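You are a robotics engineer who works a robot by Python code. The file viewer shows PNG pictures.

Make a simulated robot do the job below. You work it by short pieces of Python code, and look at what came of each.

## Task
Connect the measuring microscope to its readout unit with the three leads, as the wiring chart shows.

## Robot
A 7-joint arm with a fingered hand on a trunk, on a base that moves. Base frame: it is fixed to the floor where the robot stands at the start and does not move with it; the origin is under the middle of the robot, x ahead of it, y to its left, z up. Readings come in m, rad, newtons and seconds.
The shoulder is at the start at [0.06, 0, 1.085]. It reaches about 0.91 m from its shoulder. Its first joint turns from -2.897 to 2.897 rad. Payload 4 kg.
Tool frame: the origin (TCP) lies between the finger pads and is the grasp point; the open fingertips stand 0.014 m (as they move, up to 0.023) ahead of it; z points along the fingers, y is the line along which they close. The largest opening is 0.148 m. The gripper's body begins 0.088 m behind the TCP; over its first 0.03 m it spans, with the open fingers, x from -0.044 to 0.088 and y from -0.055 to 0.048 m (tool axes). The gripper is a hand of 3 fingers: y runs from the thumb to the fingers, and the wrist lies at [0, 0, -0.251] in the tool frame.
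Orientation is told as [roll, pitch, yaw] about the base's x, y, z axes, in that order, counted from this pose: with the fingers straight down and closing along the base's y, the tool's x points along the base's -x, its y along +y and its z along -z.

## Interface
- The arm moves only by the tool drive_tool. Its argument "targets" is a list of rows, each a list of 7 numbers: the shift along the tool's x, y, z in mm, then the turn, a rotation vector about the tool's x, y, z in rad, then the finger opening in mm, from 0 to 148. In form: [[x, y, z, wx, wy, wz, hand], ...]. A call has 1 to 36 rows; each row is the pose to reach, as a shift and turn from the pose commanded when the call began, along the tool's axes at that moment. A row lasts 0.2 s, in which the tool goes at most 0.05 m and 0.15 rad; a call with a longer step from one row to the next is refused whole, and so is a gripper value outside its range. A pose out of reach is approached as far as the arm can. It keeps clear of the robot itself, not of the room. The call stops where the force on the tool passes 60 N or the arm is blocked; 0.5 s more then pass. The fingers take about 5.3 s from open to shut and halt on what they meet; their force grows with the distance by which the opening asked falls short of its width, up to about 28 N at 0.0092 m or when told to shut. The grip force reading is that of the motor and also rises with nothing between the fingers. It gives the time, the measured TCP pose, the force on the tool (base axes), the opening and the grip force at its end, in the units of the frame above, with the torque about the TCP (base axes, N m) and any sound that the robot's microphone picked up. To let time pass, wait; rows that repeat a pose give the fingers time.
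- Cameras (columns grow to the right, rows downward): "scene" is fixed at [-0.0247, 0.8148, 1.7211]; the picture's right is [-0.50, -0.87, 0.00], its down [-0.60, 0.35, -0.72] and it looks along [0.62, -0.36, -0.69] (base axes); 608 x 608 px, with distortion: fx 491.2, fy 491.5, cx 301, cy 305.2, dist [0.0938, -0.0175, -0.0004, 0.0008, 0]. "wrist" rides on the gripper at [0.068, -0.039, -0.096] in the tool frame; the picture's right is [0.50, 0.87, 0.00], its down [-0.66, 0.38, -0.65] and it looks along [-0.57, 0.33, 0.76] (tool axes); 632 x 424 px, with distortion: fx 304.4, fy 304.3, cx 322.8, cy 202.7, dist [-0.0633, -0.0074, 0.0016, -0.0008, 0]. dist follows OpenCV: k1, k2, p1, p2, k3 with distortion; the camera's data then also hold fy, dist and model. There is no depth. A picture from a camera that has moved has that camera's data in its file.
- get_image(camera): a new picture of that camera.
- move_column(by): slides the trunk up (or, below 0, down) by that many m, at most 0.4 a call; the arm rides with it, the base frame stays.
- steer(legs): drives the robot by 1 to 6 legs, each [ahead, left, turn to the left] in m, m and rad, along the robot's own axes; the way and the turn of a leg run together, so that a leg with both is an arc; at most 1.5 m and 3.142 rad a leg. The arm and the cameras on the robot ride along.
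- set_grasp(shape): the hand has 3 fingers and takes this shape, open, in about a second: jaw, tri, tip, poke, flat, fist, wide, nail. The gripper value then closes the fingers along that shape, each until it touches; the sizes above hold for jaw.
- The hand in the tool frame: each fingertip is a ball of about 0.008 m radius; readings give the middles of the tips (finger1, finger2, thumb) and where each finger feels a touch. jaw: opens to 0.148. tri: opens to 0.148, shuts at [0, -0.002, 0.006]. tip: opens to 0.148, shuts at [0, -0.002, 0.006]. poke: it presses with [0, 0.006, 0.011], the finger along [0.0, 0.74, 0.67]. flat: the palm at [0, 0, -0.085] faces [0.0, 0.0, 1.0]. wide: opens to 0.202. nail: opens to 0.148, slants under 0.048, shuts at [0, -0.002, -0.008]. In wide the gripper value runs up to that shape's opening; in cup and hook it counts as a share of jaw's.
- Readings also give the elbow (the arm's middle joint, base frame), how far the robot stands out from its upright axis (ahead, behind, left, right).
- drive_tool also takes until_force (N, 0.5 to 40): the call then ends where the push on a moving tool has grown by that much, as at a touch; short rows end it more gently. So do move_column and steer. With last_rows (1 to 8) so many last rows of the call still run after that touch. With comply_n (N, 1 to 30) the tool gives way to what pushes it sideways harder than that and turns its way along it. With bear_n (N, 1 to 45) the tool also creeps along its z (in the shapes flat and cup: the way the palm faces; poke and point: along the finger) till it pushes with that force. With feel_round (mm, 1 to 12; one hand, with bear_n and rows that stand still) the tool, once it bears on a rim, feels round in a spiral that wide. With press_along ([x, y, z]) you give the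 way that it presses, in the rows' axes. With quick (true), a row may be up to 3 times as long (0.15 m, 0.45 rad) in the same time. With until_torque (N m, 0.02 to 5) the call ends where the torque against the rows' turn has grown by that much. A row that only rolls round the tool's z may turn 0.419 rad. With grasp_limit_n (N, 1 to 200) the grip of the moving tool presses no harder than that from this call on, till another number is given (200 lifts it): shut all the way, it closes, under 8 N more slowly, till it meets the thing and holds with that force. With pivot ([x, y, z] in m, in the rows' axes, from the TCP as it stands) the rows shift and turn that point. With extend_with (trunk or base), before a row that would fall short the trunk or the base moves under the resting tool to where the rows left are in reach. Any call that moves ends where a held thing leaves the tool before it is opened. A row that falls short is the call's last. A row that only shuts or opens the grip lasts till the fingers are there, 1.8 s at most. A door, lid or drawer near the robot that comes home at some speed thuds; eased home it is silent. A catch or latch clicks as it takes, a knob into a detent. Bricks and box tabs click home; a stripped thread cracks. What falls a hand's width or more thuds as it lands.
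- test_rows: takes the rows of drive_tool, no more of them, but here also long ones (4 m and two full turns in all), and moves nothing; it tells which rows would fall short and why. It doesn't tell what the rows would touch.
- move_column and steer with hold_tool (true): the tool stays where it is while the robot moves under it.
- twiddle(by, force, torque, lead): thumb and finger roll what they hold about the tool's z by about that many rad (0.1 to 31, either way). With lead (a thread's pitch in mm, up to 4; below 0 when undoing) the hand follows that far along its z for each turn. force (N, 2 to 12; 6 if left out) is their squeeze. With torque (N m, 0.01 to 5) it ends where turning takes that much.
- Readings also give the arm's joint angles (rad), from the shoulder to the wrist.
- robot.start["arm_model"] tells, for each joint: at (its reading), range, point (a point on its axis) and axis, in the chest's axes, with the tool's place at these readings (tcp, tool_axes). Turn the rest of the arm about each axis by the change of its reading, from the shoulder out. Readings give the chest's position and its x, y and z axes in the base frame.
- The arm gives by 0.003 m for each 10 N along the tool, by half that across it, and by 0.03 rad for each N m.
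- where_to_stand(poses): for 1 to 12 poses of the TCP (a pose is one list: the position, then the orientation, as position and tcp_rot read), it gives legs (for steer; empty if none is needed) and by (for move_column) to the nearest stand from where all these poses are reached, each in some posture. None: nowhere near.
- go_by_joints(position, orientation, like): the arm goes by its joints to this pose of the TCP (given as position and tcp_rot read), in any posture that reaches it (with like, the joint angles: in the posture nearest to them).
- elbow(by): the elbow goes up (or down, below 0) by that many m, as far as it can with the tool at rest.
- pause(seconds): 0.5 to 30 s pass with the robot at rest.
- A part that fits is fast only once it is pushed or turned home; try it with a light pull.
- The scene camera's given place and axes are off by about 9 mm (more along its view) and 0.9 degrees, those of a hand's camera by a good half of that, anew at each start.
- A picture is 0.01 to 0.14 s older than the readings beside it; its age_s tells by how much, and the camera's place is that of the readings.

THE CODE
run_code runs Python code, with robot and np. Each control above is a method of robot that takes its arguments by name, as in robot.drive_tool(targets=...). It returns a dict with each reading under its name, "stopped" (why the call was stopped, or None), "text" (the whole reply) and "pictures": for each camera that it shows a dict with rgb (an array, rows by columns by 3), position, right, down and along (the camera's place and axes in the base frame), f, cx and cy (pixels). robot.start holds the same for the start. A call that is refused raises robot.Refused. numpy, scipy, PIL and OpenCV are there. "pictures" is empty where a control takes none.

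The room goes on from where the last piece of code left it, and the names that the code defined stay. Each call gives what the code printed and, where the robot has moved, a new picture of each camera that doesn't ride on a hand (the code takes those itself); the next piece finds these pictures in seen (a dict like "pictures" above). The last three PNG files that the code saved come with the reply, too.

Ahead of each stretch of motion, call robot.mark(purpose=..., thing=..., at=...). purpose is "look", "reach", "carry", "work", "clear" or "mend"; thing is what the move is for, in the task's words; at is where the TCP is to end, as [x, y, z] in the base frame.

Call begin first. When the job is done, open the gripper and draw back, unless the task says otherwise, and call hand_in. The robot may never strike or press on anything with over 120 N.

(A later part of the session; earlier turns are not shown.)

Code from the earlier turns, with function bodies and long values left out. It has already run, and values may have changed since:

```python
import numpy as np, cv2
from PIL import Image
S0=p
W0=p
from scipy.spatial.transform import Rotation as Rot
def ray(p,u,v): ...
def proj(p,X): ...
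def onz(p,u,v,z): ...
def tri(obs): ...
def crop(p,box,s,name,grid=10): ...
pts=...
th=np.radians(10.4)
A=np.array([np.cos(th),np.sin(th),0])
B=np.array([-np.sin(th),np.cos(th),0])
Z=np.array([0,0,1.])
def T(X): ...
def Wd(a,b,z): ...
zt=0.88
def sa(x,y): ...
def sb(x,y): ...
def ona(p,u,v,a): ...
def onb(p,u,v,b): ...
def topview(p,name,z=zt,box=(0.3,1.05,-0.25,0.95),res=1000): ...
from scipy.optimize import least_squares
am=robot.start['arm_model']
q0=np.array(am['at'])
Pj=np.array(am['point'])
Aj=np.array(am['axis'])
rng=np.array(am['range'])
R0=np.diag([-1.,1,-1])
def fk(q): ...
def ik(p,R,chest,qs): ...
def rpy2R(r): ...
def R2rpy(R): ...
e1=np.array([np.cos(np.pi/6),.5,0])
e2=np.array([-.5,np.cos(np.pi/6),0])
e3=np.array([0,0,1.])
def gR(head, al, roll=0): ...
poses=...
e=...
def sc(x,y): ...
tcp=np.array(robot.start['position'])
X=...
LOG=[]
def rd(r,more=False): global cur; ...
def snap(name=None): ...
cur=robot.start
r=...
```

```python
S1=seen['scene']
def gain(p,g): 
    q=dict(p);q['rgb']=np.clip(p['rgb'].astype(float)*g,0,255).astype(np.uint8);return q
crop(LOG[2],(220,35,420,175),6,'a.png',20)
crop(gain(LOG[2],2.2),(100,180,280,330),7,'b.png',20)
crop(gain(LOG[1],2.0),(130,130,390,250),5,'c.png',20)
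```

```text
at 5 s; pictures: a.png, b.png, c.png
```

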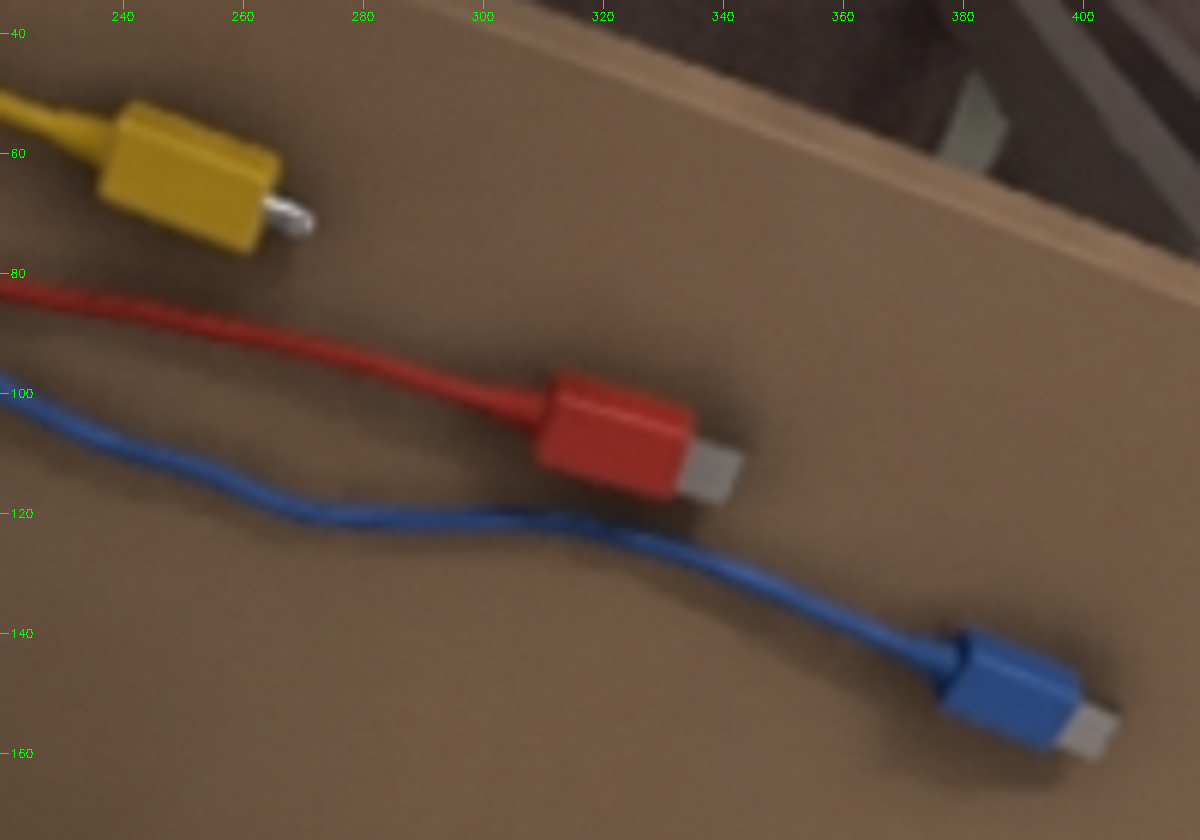

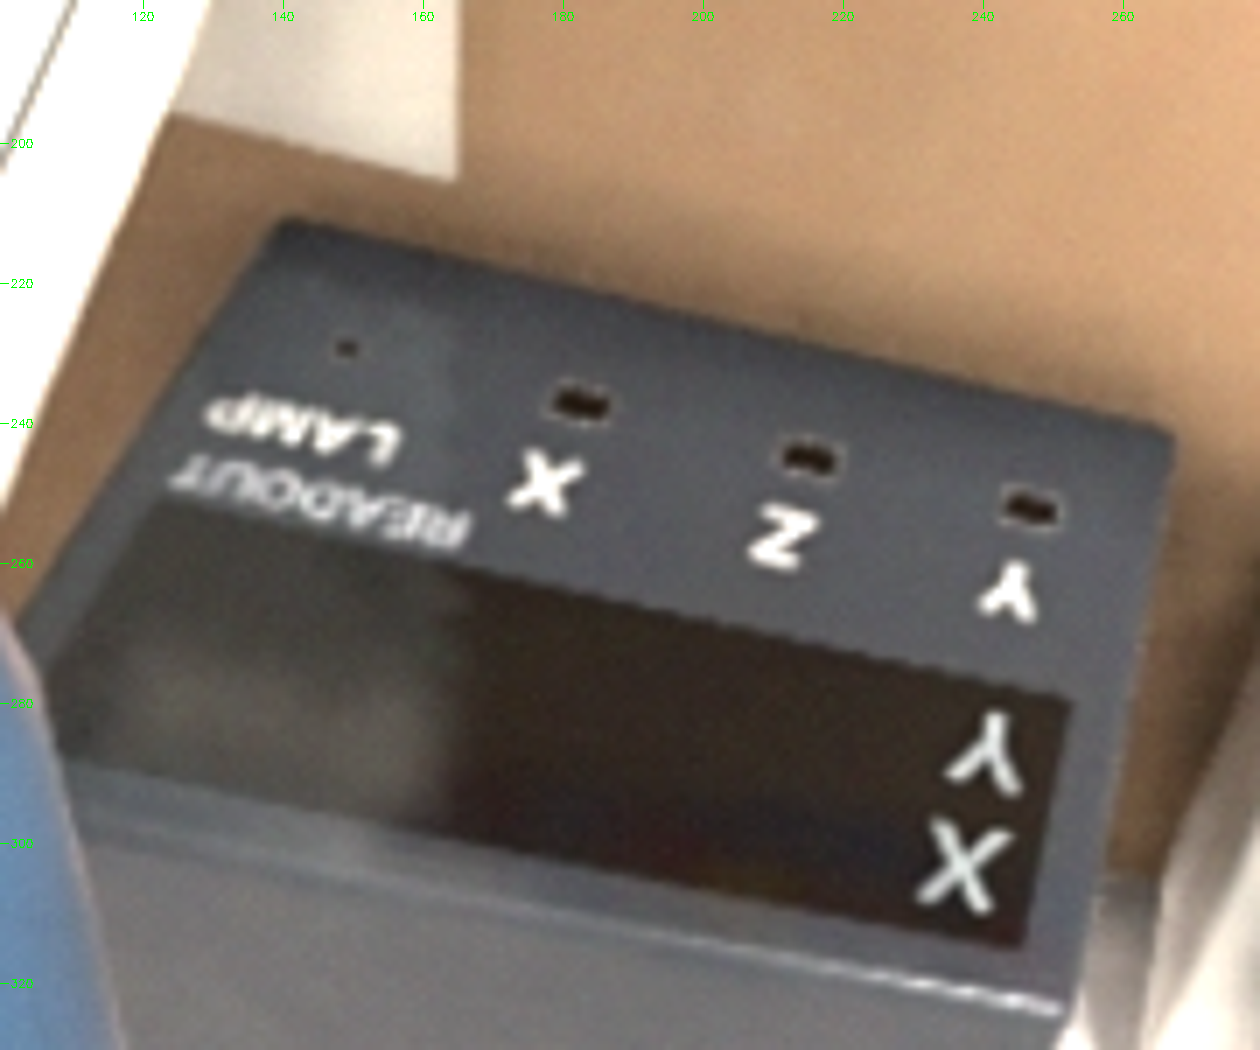

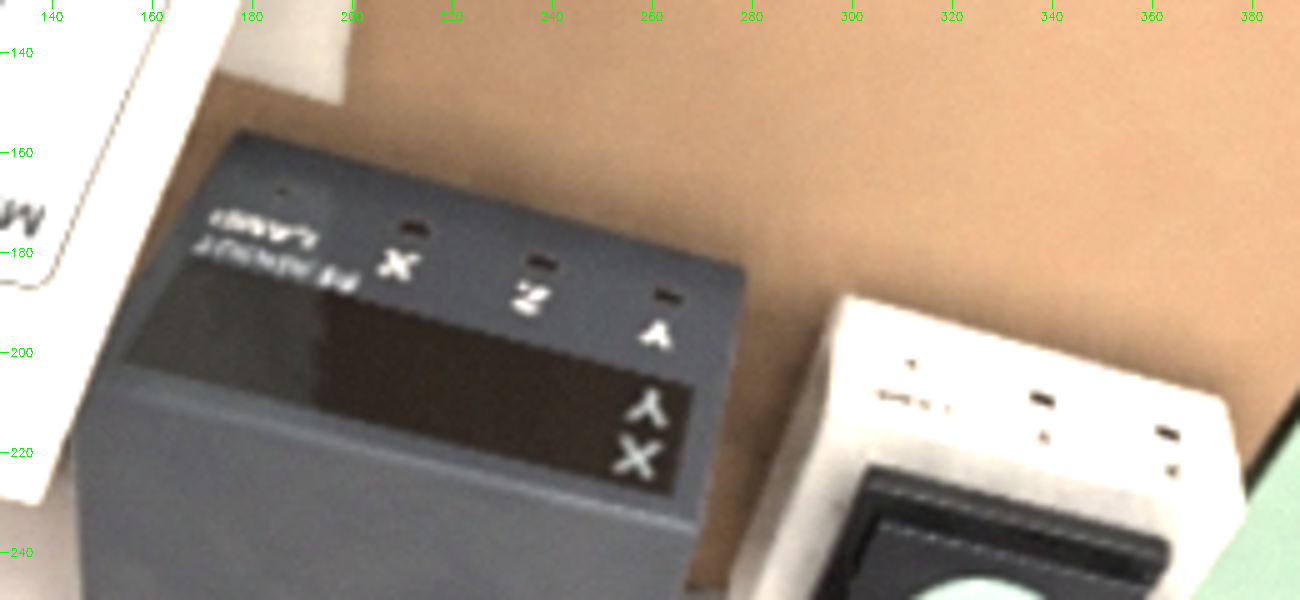

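```python
def blob(p,u,v,rad=5,sign=-1):
    g=p['rgb'].astype(float).mean(2)*sign
    for it in range(3):
        x0,y0=int(round(u)),int(round(v));w=g[y0-rad:y0+rad+1,x0-rad:x0+rad+1]
        bg=np.median(np.r_[w[0],w[-1],w[:,0],w[:,-1]]);d=w-bg;d=np.clip(d-0.25*d.max(),0,None)
        yy,xx=np.mgrid[y0-rad:y0+rad+1,x0-rad:x0+rad+1];u,v=(d*xx).sum()/d.sum(),(d*yy).sum()/d.sum()
    return u,v
def cscore(rgb,c):
    f=rgb.astype(np.float32);R_,G_,B_=f[...,0],f[...,1],f[...,2];s=R_+G_+B_+10
    return {'r':(R_-G_)/s-0.27,'y':(G_-B_)/s-0.19,'b':(B_-R_)/s-0.10}[c]
def cblob(p,u,v,c,rad=18,k=5):
    x0,y0=int(u)-rad,int(v)-rad;x0=max(x0,0);y0=max(y0,0)
    w=cv2.resize(p['rgb'][y0:y0+2*rad,x0:x0+2*rad],None,fx=4,fy=4,interpolation=cv2.INTER_CUBIC)
    m=(cscore(w,c)>0).astype(np.uint8);m=cv2.morphologyEx(m,cv2.MORPH_OPEN,cv2.getStructuringElement(cv2.MORPH_ELLIPSE,(4*k+1,4*k+1)))
    n,l,st,ce=cv2.connectedComponentsWithStats(m);ce=(ce[1:]+.5)/4-.5+[x0,y0]
    return tuple(ce[np.argmin(np.linalg.norm(ce-[u,v],axis=1))])
OBS={}
def P(i): return S0 if i=='s' else LOG[i]
def add(n,i,uv): OBS.setdefault(n,{})[i]=(float(uv[0]),float(uv[1]))
for k in['mX','mY','mL','rY','rZ']:
    add(k,'s',blob(S0,*pts[k][0],4));add(k,0,blob(W0,*pts[k][1],4))
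add('rX','s',blob(S0,274.5,307.25,4));add('rLamp','s',blob(S0,290.75,297.75,2))
def c1(x,y): return (130+x/5-.5,130+y/5-.5)
def c2(x,y): return (100+x/7-.5,180+y/7-.5)
def h2(x,y): return (x/2-.5,y/2-.5)
for k,uv in dict(rLamp=c1(283,191),rX=c1(415,229),rZ=c1(542,263),rY=c1(668,297),mL=c1(912,363),mY=c1(1042,399),mX=c1(1168,433)).items(): add(k,1,blob(LOG[1],*uv,3 if 'L' in k else 4))
for k,uv in dict(rLamp=c2(347,348),rX=c2(582,403),rZ=c2(810,458),rY=c2(1032,509),mL=h2(617,533),mY=h2(682,547),mX=h2(743,561)).items(): add(k,2,blob(LOG[2],*uv,4 if 'L' in k else 6))
for k in['bL','rL','yL','bR','rR','yR']:
    add(k,'s',cblob(S0,*pts[k][0],k[0]));add(k,0,cblob(W0,*pts[k][1],k[0]))
for k,uv in dict(bL=h2(748,203),rL=h2(648,133),yL=h2(545,66)).items(): add(k,1,cblob(LOG[1],*uv,k[0],k=7))
for k,uv in dict(bL=h2(776,301),rL=h2(645,216),yL=h2(503,129)).items(): add(k,2,cblob(LOG[2],*uv,k[0],25,9))
for k in['chartBL','chartBR','tablecorner']: add(k,'s',pts[k][0]);add(k,0,pts[k][1])
add('chartBL',1,h2(418,113));add('chartBL',2,h2(335,190))
add('foot','s',sa(942,622));add('foot',1,c1(343,104));add('foot',2,c2(457,182))
add('chartTL','s',sb(299,298));add('chartTL',1,c1(40,505))
add('dispX','s',sa(693,560));add('dispX',0,(320+303/5-.5,110+858/5-.5));add('dispX',1,c1(637,458));add('dispX',2,c2(963,866))
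def corr(p,x):
    M=np.stack([p['right'],p['down'],p['along']],1);U,_,Vt=np.linalg.svd(M);M=U@Vt
    M2=M@Rot.from_rotvec(x[:3]).as_matrix();q=dict(p)
    q['position']=np.array(p['position'])+M@x[3:6];q['right'],q['down'],q['along']=M2.T
    return q
XW=np.zeros(6);XS=np.zeros(6)
def C(i): return corr(P(i),XS if i=='s' else XW)
def BA(extra=None,show=True):
    global XW,XS,PT
    names=[n for n in OBS if len(OBS[n])>1]
    X0=np.array([tri([(C(i),*uv) for i,uv in OBS[n].items()])[0] for n in names])
    ids=sorted({i for n in names for i in OBS[n]},key=str)
    idx={i:[j for j,n in enumerate(names) if i in OBS[n]] for i in ids}
    uvs={i:np.array([OBS[names[j]][i] for j in idx[i]]) for i in ids}
    sg={i:np.array([0.3 if names[j][0] in'mrq' and names[j] not in('rL','rR') else 0.7 for j in idx[i]])[:,None] for i in ids}
    N=len(names)
    def f(x):
        X=x[12:12+3*N].reshape(-1,3);e=x[12+3*N:].reshape(-1,6);res=[x[:3]/0.006,x[3:6]/0.003,x[6:9]/0.012,x[9:12]/0.007,(e/[.0005,.0005,.0005,.0004,.0004,.0004]).ravel()]
        for k,i in enumerate(ids):
            res.append(((proj(corr(P(i),x[6:12] if i=='s' else x[:6]+e[k]),X[idx[i]])-uvs[i])/sg[i]).ravel())
        if extra: res.append(extra(dict(zip(names,X)),x))
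        return np.concatenate(res)
    s=least_squares(f,np.r_[XW,XS,X0.ravel(),np.zeros(6*len(ids))],x_scale=0.001,loss='soft_l1',f_scale=2)
    XW,XS=s.x[:6],s.x[6:12];PT=dict(zip(names,s.x[12:12+3*N].reshape(-1,3)))
    sd=np.sqrt(np.diag(np.linalg.inv(s.jac.T@s.jac)))
    print('XW',XW,'sd',sd[:6]);print('XS',XS,'cost',s.cost,len(s.fun))
    if show:
        for j,n in enumerate(names): print(n,T(PT[n]),{i:(proj(C(i),PT[n])[0]-uv).round(1).tolist() for i,uv in OBS[n].items()})
def ex(D,x):
    zs=np.array([D[k][2] for k in['bL','rL','bR','rR']])
    return np.r_[(zs-zs.mean())/0.001,(D['yL'][2]-D['yR'][2])/0.001,(D['mX'][2]-D['mY'][2])/.0003,(D['mL'][2]-D['mY'][2])/.0003,(D['rX'][2]-D['rY'][2])/.0003,(D['rZ'][2]-D['rY'][2])/.0003,(D['rLamp'][2]-D['rY'][2])/.0003]
BA(ex)
for p in LOG:
    R=rpy2R(p['rd']['tcp_rot']);print(R.T@(p['position']-p['rd']['position']),R.T@p['right'],R.T@p['along'])
```

```text
XW [-0.0009 -0.009  -0.0002 -0.001   0.0005  0.0006] sd [0.0033 0.0028 0.0029 0.0029 0.0029 0.0029]
XS [ 0.0011 -0.0022  0.0119  0.0005  0.0044 -0.0061] cost 50.275810597402895 168
mX [0.806  0.6433 0.9042] {'s': [-0.0, 0.1], 0: [0.0, 0.2], 1: [-0.7, -0.2], 2: [0.6, 0.1]}
mY [0.8057 0.5833 0.9042] {'s': [0.0, -0.0], 0: [-0.0, 0.1], 1: [-0.7, -0.2], 2: [0.6, 0.0]}
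mL [0.8053 0.5232 0.9042] {'s': [-0.0, 0.0], 0: [-0.1, 0.2], 1: [-0.7, -0.2], 2: [0.7, -0.0]}
rY [0.8045 0.416  0.905 ] {'s': [0.1, -0.1], 0: [0.4, 0.3], 1: [-0.9, -0.2], 2: [0.7, 0.0]}
rZ [0.8042 0.364  0.905 ] {'s': [-0.1, 0.1], 0: [0.1, 0.1], 1: [-0.9, -0.2], 2: [0.7, -0.1]}
rX [0.804  0.3121 0.905 ] {'s': [-0.2, 0.1], 1: [-1.0, -0.3], 2: [0.8, -0.0]}
rLamp [0.798  0.2603 0.905 ] {'s': [0.2, -0.3], 1: [-0.7, 4.0], 2: [0.9, -2.4]}
bL [0.5661 0.556  0.8741] {'s': [-0.0, 0.1], 0: [-0.0, 0.2], 1: [-0.8, -0.6], 2: [0.7, 0.4]}
rL [0.5402 0.4525 0.8741] {'s': [0.1, 0.2], 0: [-0.1, 0.4], 1: [-0.9, -0.6], 2: [0.9, 0.3]}
yL [0.5178 0.3596 0.8736] {'s': [-0.2, -0.0], 0: [0.1, 0.4], 1: [-1.2, -0.7], 2: [1.0, 0.2]}
bR [0.564  0.0248 0.8742] {'s': [-0.1, 0.1], 0: [-0.0, 0.2]}
rR [ 0.5398 -0.0735  0.8741] {'s': [0.0, -0.1], 0: [0.1, 0.2]}
yR [ 0.5133 -0.1693  0.8737] {'s': [-0.4, -0.1], 0: [0.0, -0.1]}
chartBL [0.5867 0.271  0.872 ] {'s': [0.3, 0.6], 0: [0.1, 0.3], 1: [-1.2, -0.4], 2: [1.0, 0.4]}
chartBR [ 0.5843 -0.1495  0.8728] {'s': [0.1, 0.1], 0: [0.0, 0.3]}
tablecorner [ 0.4724 -0.2292  0.8649] {'s': [0.2, 0.2], 0: [0.1, 0.4]}
foot [0.7766 0.2717 0.8732] {'s': [-0.2, 0.0], 1: [-0.8, -0.4], 2: [0.7, 0.1]}
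chartTL [0.7365 0.2722 1.1334] {'s': [0.0, 0.2], 1: [-1.2, -0.0]}
dispX [0.8064 0.4197 0.9966] {'s': [-0.2, -0.2], 0: [0.2, 0.5], 1: [-1.0, -0.3], 2: [0.8, -0.3]}
[ 0.0669 -0.0388 -0.097 ] [ 0.4984  0.8669 -0.0011] [-0.5662  0.3265  0.7569]
[ 0.0682 -0.0377 -0.0955] [0.4996 0.8662 0.0011] [-0.5671  0.326   0.7563]
[ 0.0673 -0.0415 -0.0967] [0.5002 0.8659 0.0019] [-0.5664  0.3254  0.7571]
at 5 s; pictures: none, as the robot has not moved
```

```python
for p in LOG: print(p['position'],p['right'],p['along'],p['age_s'])
for i in range(3):
    r=robot.get_image(camera='wrist');p=r['pictures']['wrist'];print(r['text'],list(r.keys()),p['position'],p['right'],p['along'],blob(p,*OBS['mY'][2],6),OBS['mY'][2])
for p in LOG:
    r=p['rd'];pp,RR,_=fk(np.array(r['joint angles']));Mc=np.array(r['chest axes']).T
    print(Mc@pp+r['chest position'],r['position'],R2rpy(Mc@RR))
```

```text
[0.2735 0.1607 1.3983] [-0.4993  0.8664  0.0002] [ 0.5659  0.3263 -0.7572] 0.035
[0.3128 0.4734 1.3975] [-0.5022  0.8647 -0.0002] [ 0.5661  0.3285 -0.756 ] 0.045
[0.3133 0.471  1.2296] [-0.5028  0.8644 -0.001 ] [ 0.5654  0.3279 -0.7568] 0.048
taken ['stopped', 'text', 'taken', 'pictures'] [0.3133 0.471  1.2296] [-0.5028  0.8644 -0.001 ] [ 0.5654  0.3279 -0.7568] (np.float64(340.6095503795497), np.float64(273.39239602932594)) (340.6106964272773, 273.3910428291905)
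taken ['stopped', 'text', 'taken', 'pictures'] [0.3133 0.471  1.2296] [-0.5028  0.8644 -0.001 ] [ 0.5654  0.3279 -0.7568] (np.float64(340.6123360312587), np.float64(273.3872453251465)) (340.6106964272773, 273.3910428291905)
taken ['stopped', 'text', 'taken', 'pictures'] [0.3133 0.471  1.2296] [-0.5028  0.8644 -0.001 ] [ 0.5654  0.3279 -0.7568] (np.float64(340.61264344674856), np.float64(273.393262197168)) (340.6106964272773, 273.3910428291905)
[0.3409 0.2013 1.3026] [0.3404, 0.1995, 1.3013] [-0.0002 -0.0002 -0.0011]
[0.3807 0.5112 1.3015] [0.3809, 0.5114, 1.302] [ 0.0004 -0.0002  0.002 ]
[0.3788 0.5115 1.1327] [0.3805, 0.5128, 1.1329] [0.0008 0.0003 0.0016]
at 5 s; pictures: none, as the robot has not moved
```

```python
add('rLamp',1,c1(283,191));add('rLamp',2,c2(347,348))
CAMT=np.array([0.0675,-0.039,-0.0962])
def fuse(p):
    r=p['rd'];R=rpy2R(r['tcp_rot'])
    if 'rawpos' not in p: p['rawpos']=np.array(p['position'])
    p['tcp']=(np.array(r['position'])+p['rawpos']-R@CAMT)/2;p['R']=R
    p['position']=p['tcp']+R@CAMT
for p in LOG: fuse(p)
def snap(name=None):
    r=robot.get_image(camera='wrist');p=r['pictures']['wrist'];p['rd']={k:v for k,v in cur.items() if k not in('pictures','text')};fuse(p);LOG.append(p)
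    if name: Image.fromarray(p['rgb']).resize((1264,848),Image.BICUBIC).save(name)
    print('pic',len(LOG)-1)
    return p
BA(ex)
def c3(x,y): return (220+x/6-.5,35+y/6-.5)
for n,L,z in [('y',[(120,128),(271,178),(248,254),(97,195)],PT['yL'][2]+.006),('r',[(553,394),(692,428),(672,501),(535,462)],PT['rL'][2]+.006),('ytip',[(314,224)],PT['yL'][2]),('rtip',[(745,455),(724,507)],PT['rL'][2]+.002)]:
    for uv in L: print(n,T(onz(C(2),*c3(*uv),z)))
from scipy.interpolate import PchipInterpolator,CubicSpline
def pose_now():
    if LOG[-1]['rd']['t']==cur['t']: return LOG[-1]['tcp'].copy(),LOG[-1]['R'].copy()
    return np.array(cur['position']),rpy2R(cur['tcp_rot'])
def rows_from(fun,hand,base=None,v=0.04,w=0.14,nmin=3,ramp=3):
    p0,R0_=base if base is not None else pose_now()
    ss=np.linspace(0,1,301);PR=[fun(s) for s in ss]
    c=np.r_[0,np.cumsum([max(np.linalg.norm(PR[i+1][0]-PR[i][0])/v,Rot.from_matrix(PR[i][1].T@PR[i+1][1]).magnitude()/w,1e-9) for i in range(300)])]
    n=nmin
    while True:
        sp=np.array([min(1,(i+1)/ramp,(n-i)/ramp) for i in range(n)])
        if sp.sum()>=c[-1]: break
        n+=1
    sv=np.interp(np.cumsum(sp)/sp.sum()*c[-1],c,ss);rows=[]
    for k,s in enumerate(sv):
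        p,R=fun(s);rows.append([*(R0_.T@(p-p0)*1000),*Rot.from_matrix(R0_.T@R).as_rotvec(),hand((k+1)/n) if callable(hand) else hand])
    return [[float(x) for x in r] for r in rows]
def path(wps,base=None):
    # wps: rows [a,b,z,head,lean,roll] of the TCP; the first row gives the present angles
    p0,R0_=base if base is not None else pose_now()
    w=np.array(wps,float);w[0,:3]=T(p0)
    d=np.r_[0,np.cumsum(np.linalg.norm(np.diff(w[:,:3],axis=0),axis=1)+0.002*np.linalg.norm(np.diff(w[:,3:],axis=0),axis=1))];f=PchipInterpolator(d/d[-1],w)
    e=Rot.from_matrix(gR(*w[0,3:]).T@R0_).as_rotvec()
    def fun(s):
        x=f(s);return Wd(*x[:3]),gR(*x[3:])@Rot.from_rotvec(e*(1-s)).as_matrix()
    return fun
fun=path([[0,0,0,139.8,0,0],[.48,.12,1.04,10,22,0],[.513,-.135,.93,-90,45,0]])
rows=rows_from(fun,lambda s:max(36,148-112*s/0.8));print(len(rows));print(robot.test_rows(targets=rows)['text'])
```

```text
XW [-0.0002 -0.0085  0.0033 -0.0013  0.0004  0.0006] sd [0.0032 0.0027 0.0028 0.0029 0.0029 0.0029]
XS [ 0.0007 -0.0022  0.0137 -0.0001  0.0048 -0.0077] cost 16.03421177537687 168
mX [0.8075 0.6444 0.9027] {'s': [-0.0, 0.0], 0: [-0.0, 0.1], 1: [-0.3, -0.1], 2: [0.3, -0.0]}
mY [0.807  0.5841 0.9027] {'s': [0.0, -0.1], 0: [-0.0, 0.1], 1: [-0.3, -0.1], 2: [0.4, -0.0]}
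mL [0.8064 0.5238 0.9027] {'s': [0.1, 0.0], 0: [-0.1, 0.1], 1: [-0.3, -0.1], 2: [0.4, -0.1]}
rY [0.8054 0.4163 0.9031] {'s': [0.2, -0.0], 0: [0.3, 0.2], 1: [-0.5, -0.0], 2: [0.3, -0.0]}
rZ [0.805  0.3642 0.9032] {'s': [0.0, 0.1], 0: [0.0, 0.1], 1: [-0.4, 0.0], 2: [0.4, -0.1]}
rX [0.8045 0.3122 0.9032] {'s': [-0.0, 0.2], 1: [-0.5, -0.1], 2: [0.4, -0.0]}
rLamp [0.8024 0.2601 0.9032] {'s': [-0.6, -1.1], 1: [-0.4, -0.3], 2: [0.5, -0.5]}
bL [0.5666 0.5573 0.8727] {'s': [-0.1, 0.1], 0: [-0.1, 0.0], 1: [-0.3, -0.4], 2: [0.3, 0.2]}
rL [0.5403 0.4536 0.8727] {'s': [0.2, 0.2], 0: [-0.1, 0.2], 1: [-0.4, -0.3], 2: [0.4, 0.1]}
yL [0.5177 0.3604 0.8721] {'s': [-0.1, -0.0], 0: [0.1, 0.2], 1: [-0.5, -0.4], 2: [0.5, 0.0]}
bR [0.5632 0.0251 0.8727] {'s': [0.0, 0.1], 0: [-0.0, 0.2]}
rR [ 0.5387 -0.0731  0.8726] {'s': [0.2, -0.1], 0: [0.1, 0.3]}
yR [ 0.5119 -0.1689  0.8722] {'s': [-0.3, -0.1], 0: [0.0, 0.0]}
chartBL [0.5865 0.2715 0.8704] {'s': [0.4, 0.6], 0: [0.1, 0.2], 1: [-0.6, -0.2], 2: [0.4, 0.3]}
chartBR [ 0.5833 -0.1496  0.8705] {'s': [0.2, 0.3], 0: [-0.0, 0.4]}
tablecorner [ 0.4709 -0.2289  0.863 ] {'s': [0.4, 0.3], 0: [0.0, 0.5]}
foot [0.7772 0.2717 0.8709] {'s': [-0.1, 0.1], 1: [-0.4, -0.2], 2: [0.3, 0.0]}
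chartTL [0.7385 0.2708 1.1308] {'s': [0.0, 0.2], 1: [-0.6, 0.0]}
dispX [0.8075 0.4199 0.995 ] {'s': [-0.1, -0.2], 0: [0.2, 0.4], 1: [-0.4, -0.1], 2: [0.4, -0.4]}
y [0.5111 0.3495 0.8781]
y [0.5111 0.3777 0.8781]
y [0.5262 0.3767 0.8781]
y [0.5245 0.3475 0.8781]
r [0.5334 0.4398 0.8787]
r [0.5308 0.4682 0.8787]
r [0.5469 0.4699 0.8787]
r [0.5482 0.4408 0.8787]
ytip [0.5188 0.3869 0.8721]
rtip [0.5342 0.4811 0.8747]
rtip [0.5463 0.4813 0.8747]
32
would fall short: row 25, 26, 27, 28, 29, 30, 31, 32 (row 25: joint 6, 7 at its end (1 is at the shoulder); short by 0.006 m and 1.134 rad; another posture of the arm reaches the last pose; with extend_with the robot looks for a place from which the rows are in reach)
fingertips at the last pose, as now bent (base frame): [[0.54, -0.101, 0.983], [0.454, -0.028, 0.896], [0.594, -0.003, 0.896]]
at 5 s; pictures: scene
```

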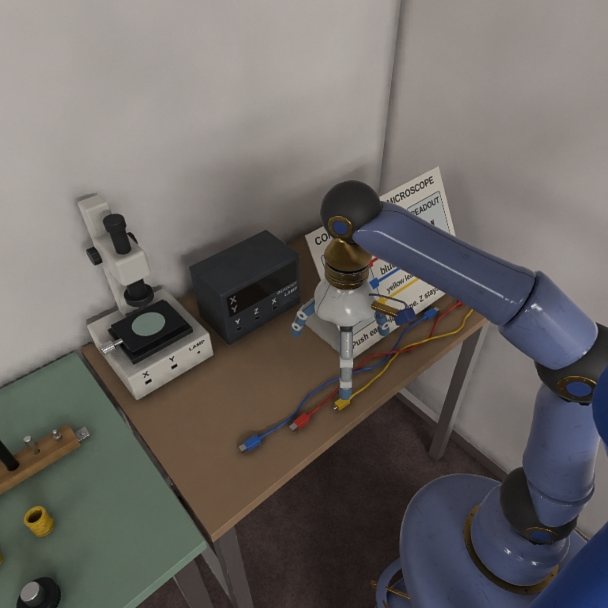

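```python
def unwrap(rows):
    prev=np.zeros(3)
    for r in rows:
        w=np.array(r[3:6]);n=np.linalg.norm(w)
        if n>1e-6:
            w2=w*(1-2*np.pi/n)
            if np.linalg.norm(w2-prev)<np.linalg.norm(w-prev): w=w2
        r[3:6]=[float(x) for x in w];prev=w
    return rows
fun=path([[0,0,0,139.8,0,0],[.48,.12,1.04,10,22,0],[.512,-.135,.922,-90,45,0]])
rows=unwrap(rows_from(fun,lambda s:max(34,148-114*s/0.8)));print(len(rows));print(robot.test_rows(targets=rows)['text'])
```

```text
32
every row is in reach
fingertips at the last pose, as now bent (base frame): [[0.539, -0.101, 0.975], [0.453, -0.029, 0.888], [0.593, -0.003, 0.888]]
at 5 s; pictures: scene
```

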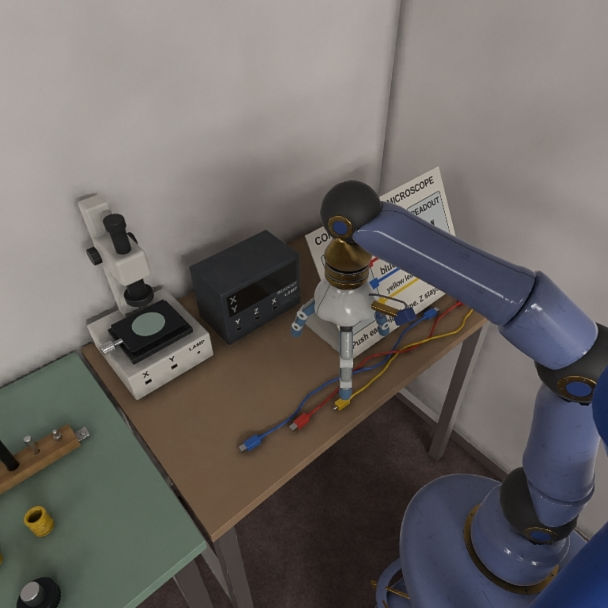

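```python
zt=0.867
def spheres(op,k1r=None,k2r=None):
    r=op/2000+.008;S=[]
    for ang in(30,150,-90):
        e=np.array([np.cos(np.radians(ang)),np.sin(np.radians(ang)),0])
        ch=[(.04,-.085),(np.interp(r,[.008,.082],[.045,.067]),-.040),(np.interp(r,[.008,.082],[.022,.078]),-.007),(r,.011)]
        for (a0,z0),(a1,z1) in zip(ch[:-1],ch[1:]):
            for s in(0,.5): S.append([*(e*(a0+(a1-a0)*s)+[0,0,z0+(z1-z0)*s]),.0095])
        S.append([*(e*r+[0,0,.011]),.008])
    for ang in range(0,360,30):
        for z in(-.098,-.126): S.append([.038*np.cos(np.radians(ang)),.038*np.sin(np.radians(ang)),z,.011])
    for z in(-.15,-.17,-.19,-.21): S.append([0,0,z,.032])
    S+= [[0,0,-.251,.04],[*CAMT,.022]]
    return np.array(S)
def boxd(X,lo,hi):
    d=np.maximum(np.array(lo)-X,X-np.array(hi));return np.linalg.norm(np.maximum(d,0),axis=1)+np.minimum(d.max(1),0)
MT=np.stack([A,B,Z])
def clear(p,R,op):
    S=spheres(op);X=(S[:,:3]@R.T+p)@MT.T;r=S[:,3]
    c0=T(PT['chartBL']);up=np.array([.504,0,.864]);nn=np.array([.864,0,-.504]);Y=X-c0
    Y=np.stack([Y@up,Y[:,1],Y@nn],1)
    D=dict(table=boxd(X,[.47,-.23,.8],[1,1.5,zt]),chart=boxd(Y,[0,-.422,0],[.303,0,.003]),readout=boxd(X,[.804,.23,.8],[.93,.448,zt+.16]),micro=boxd(X,[.806,.49,.8],[1,.68,zt+.075]))
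    return {k:(round(float((d-r).min()),4),int((d-r).argmin())) for k,d in D.items()}
def check(rows,base=None):
    p0,R0_=base if base is not None else pose_now();out={}
    for i,r in enumerate(rows):
        c=clear(p0+R0_@np.array(r[:3])/1000,R0_@Rot.from_rotvec(r[3:6]).as_matrix(),r[6])
        for k,v in c.items():
            if k not in out or v[0]<out[k][0]: out[k]=(*v,i)
    print('clearance',out);return min(v[0] for v in out.values())
if check(rows)>0.01:
    robot.mark(purpose='reach',thing='yellow lead, right plug',at=list(Wd(.512,-.165,.889)))
    r=robot.drive_tool(targets=rows);rd(r,True);print(r['pictures'].keys());snap('a.png')
```

```text
clearance {'table': (0.0304, 13, 31), 'chart': (0.0487, 16, 31), 'readout': (0.2679, 13, 2), 'micro': (0.3123, 13, 0)}
t 11.9 stop None T [ 0.5114 -0.1339  0.9211] F(a,b,z) [ 0.7  0.4 -0.5] tq [-0.02, -0.01, 0.0] w 0.0343 gf 0.0
t: 11.9
position: [0.5272, -0.0394, 0.9211]
tcp_rot: [0.461, 0.659, 2.437]
ft_force: [0.6, 0.5, -0.5]
torque: [-0.02, -0.01, 0.0]
grip_width: 0.0343
grip_force: 0.0
shape: jaw
fingertips: [[0.0225, 0.0125, 0.0061], [-0.0217, 0.0134, 0.0055], [0.0, -0.0245, 0.0049]]
joint angles: [0.094, 0.323, -0.4, 1.78, -0.789, 0.721, 2.513]
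elbow: [0.2345, 0.2832, 1.2246]
joints allow a turn about the tool's z of: [0.524, -5.585]
trunk travel left (down, up): [-0.35, 0.24]
robot x, y, heading: [0.0344, 0.3095, 0.007]
stands out: [0.575, 0.306, 0.339, 0.388]
chest position: [0.0385, 0.3101, 0.9148]
chest axes: [[1.0, 0.0031, 0.0], [-0.0031, 1.0, -0.0001], [0.0, 0.0001, 1.0]]
dict_keys([])
pic 3
at 12 s; pictures: scene, a.png
```

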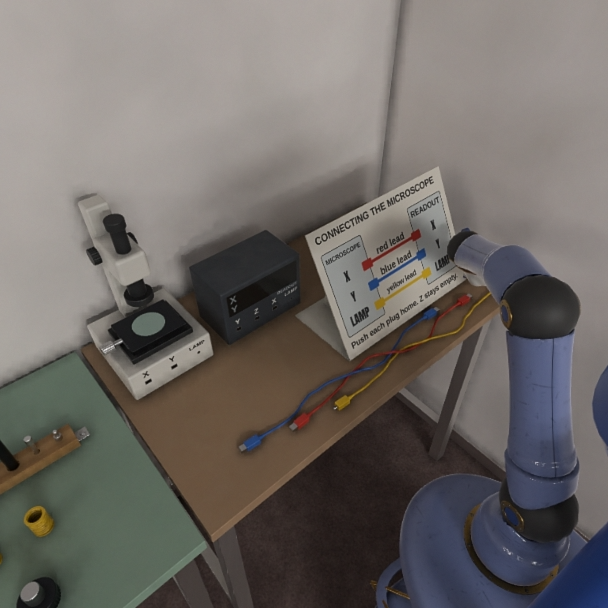

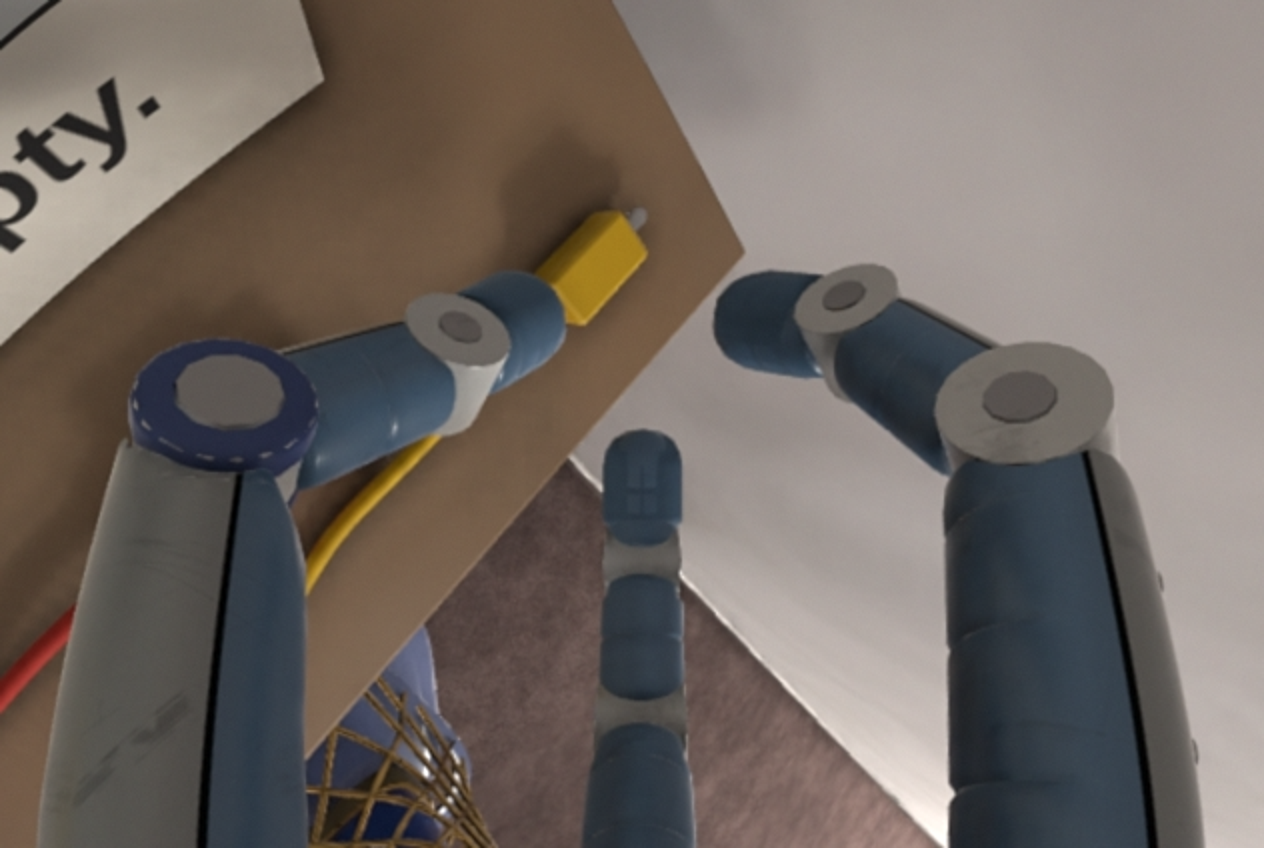

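```python
crop(gain(LOG[3],1.4),(230,80,410,260),6,'a.png',20)
crop(gain(LOG[3],1.4),(0,0,200,180),5,'b.png',20)
crop(gain(LOG[0],1.1),(85,0,205,120),9,'c.png',20)
```

```text
at 12 s; pictures: a.png, b.png, c.png
```

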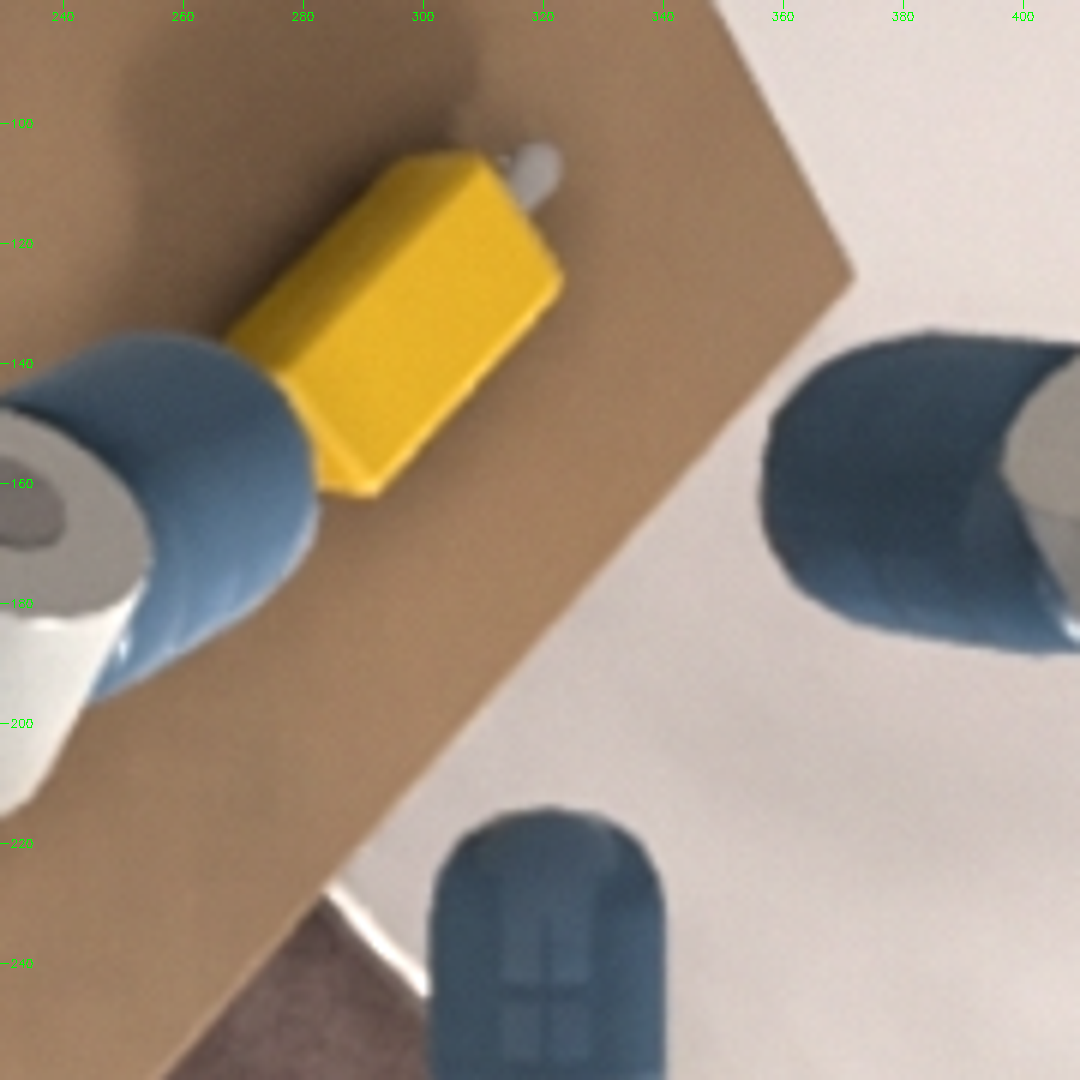

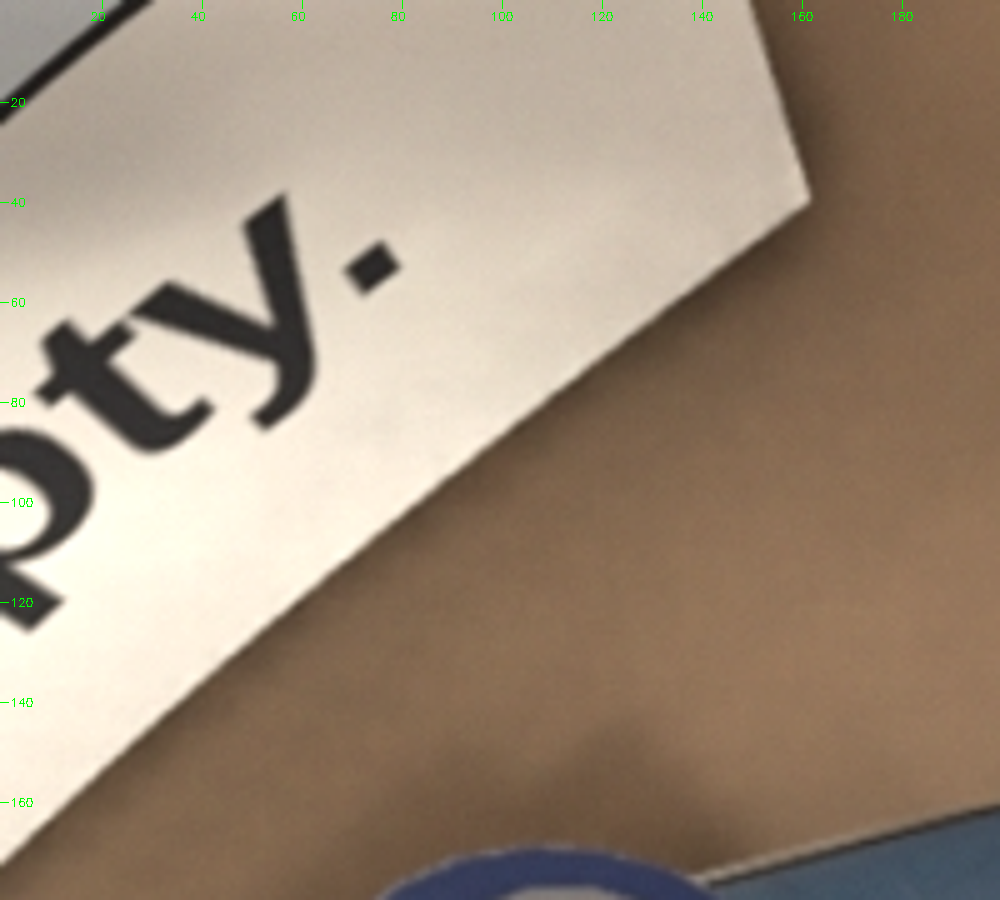

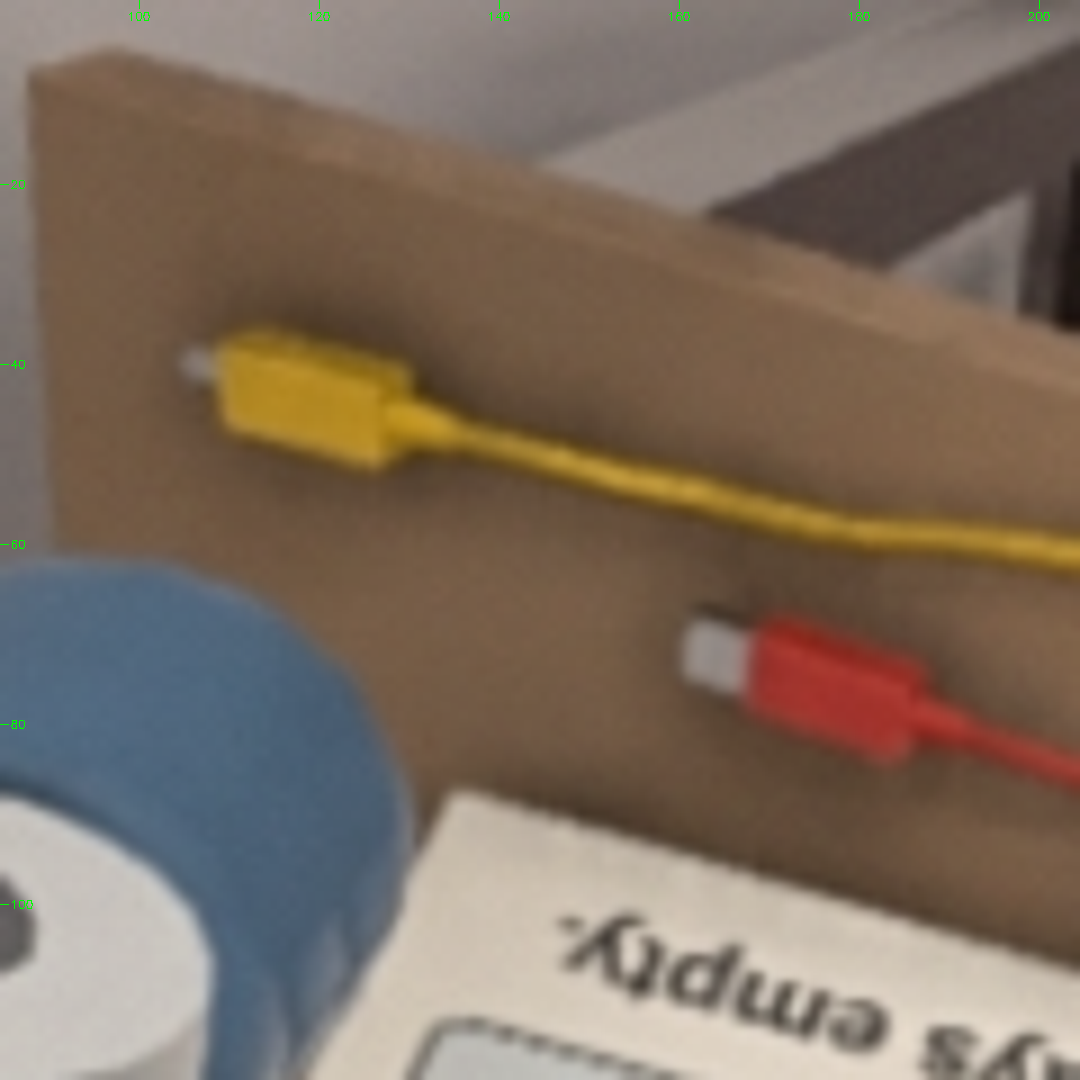

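```python
def cc(box,s): return lambda x,y:(box[0]+x/s-.5,box[1]+y/s-.5)
f3=cc((230,80),6);g3=cc((0,0),5);f0=cc((85,0),9)
add('tablecorner',3,f3(857,277));add('tablecorner',0,f0(28,73));add('chartBR',3,g3(811,201));add('chartBR',0,f0(452,789))
add('qdot',3,g3(372,268));add('qdot',0,f0(568,922))
for n,a,b in [('yFL',(482,152),(226,430)),('yFR',(567,280),(217,352)),('yRR',(372,500),(375,392)),('yRL',(283,372),(378,473))]: add(n,3,f3(*a));add(n,0,f0(*b))
TC=dict(W0);TC['position']=CAMT
TC['right']=np.array([.5,.866,0]);TC['along']=np.array([-.5665,.3265,.7567]);TC['down']=np.cross(TC['along'],TC['right'])
def tipat(i,r): 
    a=np.radians((30,150,-90)[i]);return np.array([r*np.cos(a),r*np.sin(a),.006])
TIPO=[(tipat(2,.082),h2(195,190)),(tipat(0,.082),h2(1086,188)),(tipat(1,.082),h2(643,603)),(tipat(2,.025),f3(162,487)),(tipat(0,.025),f3(917,487)),(tipat(1,.025),f3(547,923))]
def ex2(D,x):
    c=corr(TC,x[:6]);e=(proj(c,np.array([t[0] for t in TIPO]))-np.array([t[1] for t in TIPO]))/[1.0,2.0]
    zs=np.array([D[k][2] for k in('yFL','yFR','yRR','yRL')])
    return np.r_[ex(D,x),e.ravel(),(zs-zs.mean())/.0003,(D['chartBL'][2]-D['chartBR'][2])/.0007]
BA(ex2)
print((proj(corr(TC,XW),np.array([t[0] for t in TIPO]))-np.array([t[1] for t in TIPO])).round(1).tolist())
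o,d=ray(C(3),*f3(398,155));X=PT['yFL'];s=((X-o)[:2]@d[:2])/(d[:2]@d[:2]);print('bottom',T(o+s*d))
for n,uv,ang in[('th k1',h2(228,391),-90),('th k2',h2(460,326),-90),('f1 k1',h2(1020,396),30),('f1 k2',h2(843,295),30)]:
    o,d=ray(corr(TC,XW),*uv);e=np.array([np.cos(np.radians(ang)),np.sin(np.radians(ang)),0]);nn=np.cross(e3,e);nn*=np.sign(nn@o)
    X=o+d*(.0095-o@nn)/(d@nn);print(n,X@e,X[2])
```

```text
XW [-0.0018 -0.0088  0.0015  0.0022 -0.003   0.0095] sd [0.0021 0.0017 0.0015 0.0003 0.0005 0.0003]
XS [-0.0008 -0.0038  0.0122 -0.0032  0.0094 -0.0034] cost 35.84868136344309 215
mX [0.8098 0.6489 0.8944] {'s': [0.0, 0.0], 0: [-0.0, 0.1], 1: [-0.3, -0.2], 2: [0.2, 0.0]}
mY [0.8094 0.5886 0.8944] {'s': [0.0, -0.1], 0: [-0.1, 0.1], 1: [-0.2, -0.1], 2: [0.3, -0.0]}
mL [0.8089 0.5283 0.8944] {'s': [0.1, 0.0], 0: [-0.1, 0.2], 1: [-0.2, -0.1], 2: [0.3, -0.0]}
rY [0.8078 0.4208 0.8952] {'s': [0.2, -0.1], 0: [0.3, 0.3], 1: [-0.4, -0.1], 2: [0.3, 0.0]}
rZ [0.8075 0.3687 0.8952] {'s': [0.0, 0.1], 0: [0.0, 0.1], 1: [-0.4, -0.1], 2: [0.3, -0.0]}
rX [0.8072 0.3166 0.8952] {'s': [-0.1, 0.2], 1: [-0.5, -0.2], 2: [0.3, -0.0]}
rLamp [0.8051 0.2646 0.8953] {'s': [-0.7, -1.2], 1: [-0.4, -0.4], 2: [0.4, -0.5]}
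bL [0.5688 0.5612 0.8647] {'s': [-0.0, 0.0], 0: [-0.0, 0.1], 1: [-0.3, -0.6], 2: [0.2, 0.3]}
rL [0.5427 0.4575 0.8647] {'s': [0.1, 0.2], 0: [-0.0, 0.3], 1: [-0.4, -0.5], 2: [0.3, 0.2]}
yL [0.5202 0.3645 0.8642] {'s': [-0.3, 0.0], 0: [0.2, 0.4], 1: [-0.5, -0.6], 2: [0.3, 0.1]}
bR [0.5661 0.0293 0.8648] {'s': [-0.0, 0.2], 0: [-0.1, 0.3]}
rR [ 0.5417 -0.0689  0.8647] {'s': [0.1, -0.0], 0: [0.1, 0.3]}
yR [ 0.5151 -0.1646  0.8643] {'s': [-0.3, 0.0], 0: [-0.0, 0.1]}
chartBL [0.5886 0.2761 0.8636] {'s': [0.4, 0.6], 0: [0.4, 0.4], 1: [-0.6, -0.4], 2: [0.2, 0.4]}
chartBR [ 0.5852 -0.1445  0.8637] {'s': [0.5, 0.4], 0: [0.3, 0.0], 3: [-0.2, -0.0]}
tablecorner [ 0.4741 -0.2236  0.8575] {'s': [0.4, -0.1], 0: [-0.0, 0.4], 3: [-0.3, 0.0]}
foot [0.7798 0.2761 0.863 ] {'s': [-0.1, 0.1], 1: [-0.3, -0.3], 2: [0.2, 0.1]}
chartTL [0.7406 0.2755 1.123 ] {'s': [0.0, 0.5], 1: [-0.7, 0.1]}
dispX [0.8098 0.4244 0.987 ] {'s': [-0.1, -0.1], 0: [0.1, 0.5], 1: [-0.4, -0.2], 2: [0.3, -0.3]}
qdot [ 0.596  -0.1132  0.8838] {3: [-0.1, 0.1], 0: [0.1, 0.3]}
yFL [ 0.5229 -0.1809  0.8734] {3: [-0.2, 0.1], 0: [-0.3, 0.5]}
yFR [ 0.5085 -0.1812  0.8734] {3: [-0.1, 0.0], 0: [0.1, 0.3]}
yRR [ 0.5076 -0.1527  0.8734] {3: [-0.2, 0.0], 0: [-0.0, 0.2]}
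yRL [ 0.5217 -0.1533  0.8734] {3: [-0.5, 0.0], 0: [-0.5, -0.2]}
[[0.0, -3.3], [-0.1, -4.4], [0.8, 1.5], [3.8, 2.5], [-3.4, 2.2], [0.0, 0.5]]
bottom [ 0.5233 -0.1812  0.8599]
th k1 0.05408559787363804 -0.03973218540533787
th k2 0.0350150011621263 -0.013530560795946028
f1 k1 0.052160739919013946 -0.03962929889397624
f1 k2 0.04030322219752902 -0.009561388726102252
at 12 s; pictures: none, as the robot has not moved
```

```python
crop(S1,(280,270,420,410),8,'a.png',10)
crop(S0,(465,140,595,260),8,'b.png',10)
for s,i in((S0,0),(S1,2)):
    p=LOG[i];X=np.array([p['tcp']+p['R']@tipat(k,.082) for k in range(3)]);print(proj(C('s'),X))
def overlay(p,cam,pts3,rad,name,box=None,s=2,g=1.3):
    box=box or (0,0,p['rgb'].shape[1],p['rgb'].shape[0])
    crop(gain(p,g),box,s,name,20);a=np.array(Image.open(name))
    for X in pts3:
        d=X-cam['position'];n=np.linalg.norm(d);d/=n;u=np.cross(d,[.3,.5,.8]);u/=np.linalg.norm(u);v=np.cross(d,u)
        c=proj(cam,np.array([X+rad*(np.cos(t)*u+np.sin(t)*v) for t in np.linspace(0,6.283,40)]))
        cv2.polylines(a,[np.round((c-box[:2]+.5)*s).astype(np.int32)],True,(0,255,0),1)
    Image.fromarray(a).save(name)
overlay(LOG[3],corr(TC,XW),[tipat(k,.025) for k in range(3)],.008,'c.png',(180,100,460,300),4)
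```

```text
[[560.8039 244.2209]
 [482.8151 197.4195]
 [578.2664 194.4794]]
[[347.227  391.8439]
 [298.033  330.7458]
 [384.7759 329.581 ]]
at 12 s; pictures: a.png, b.png, c.png
```

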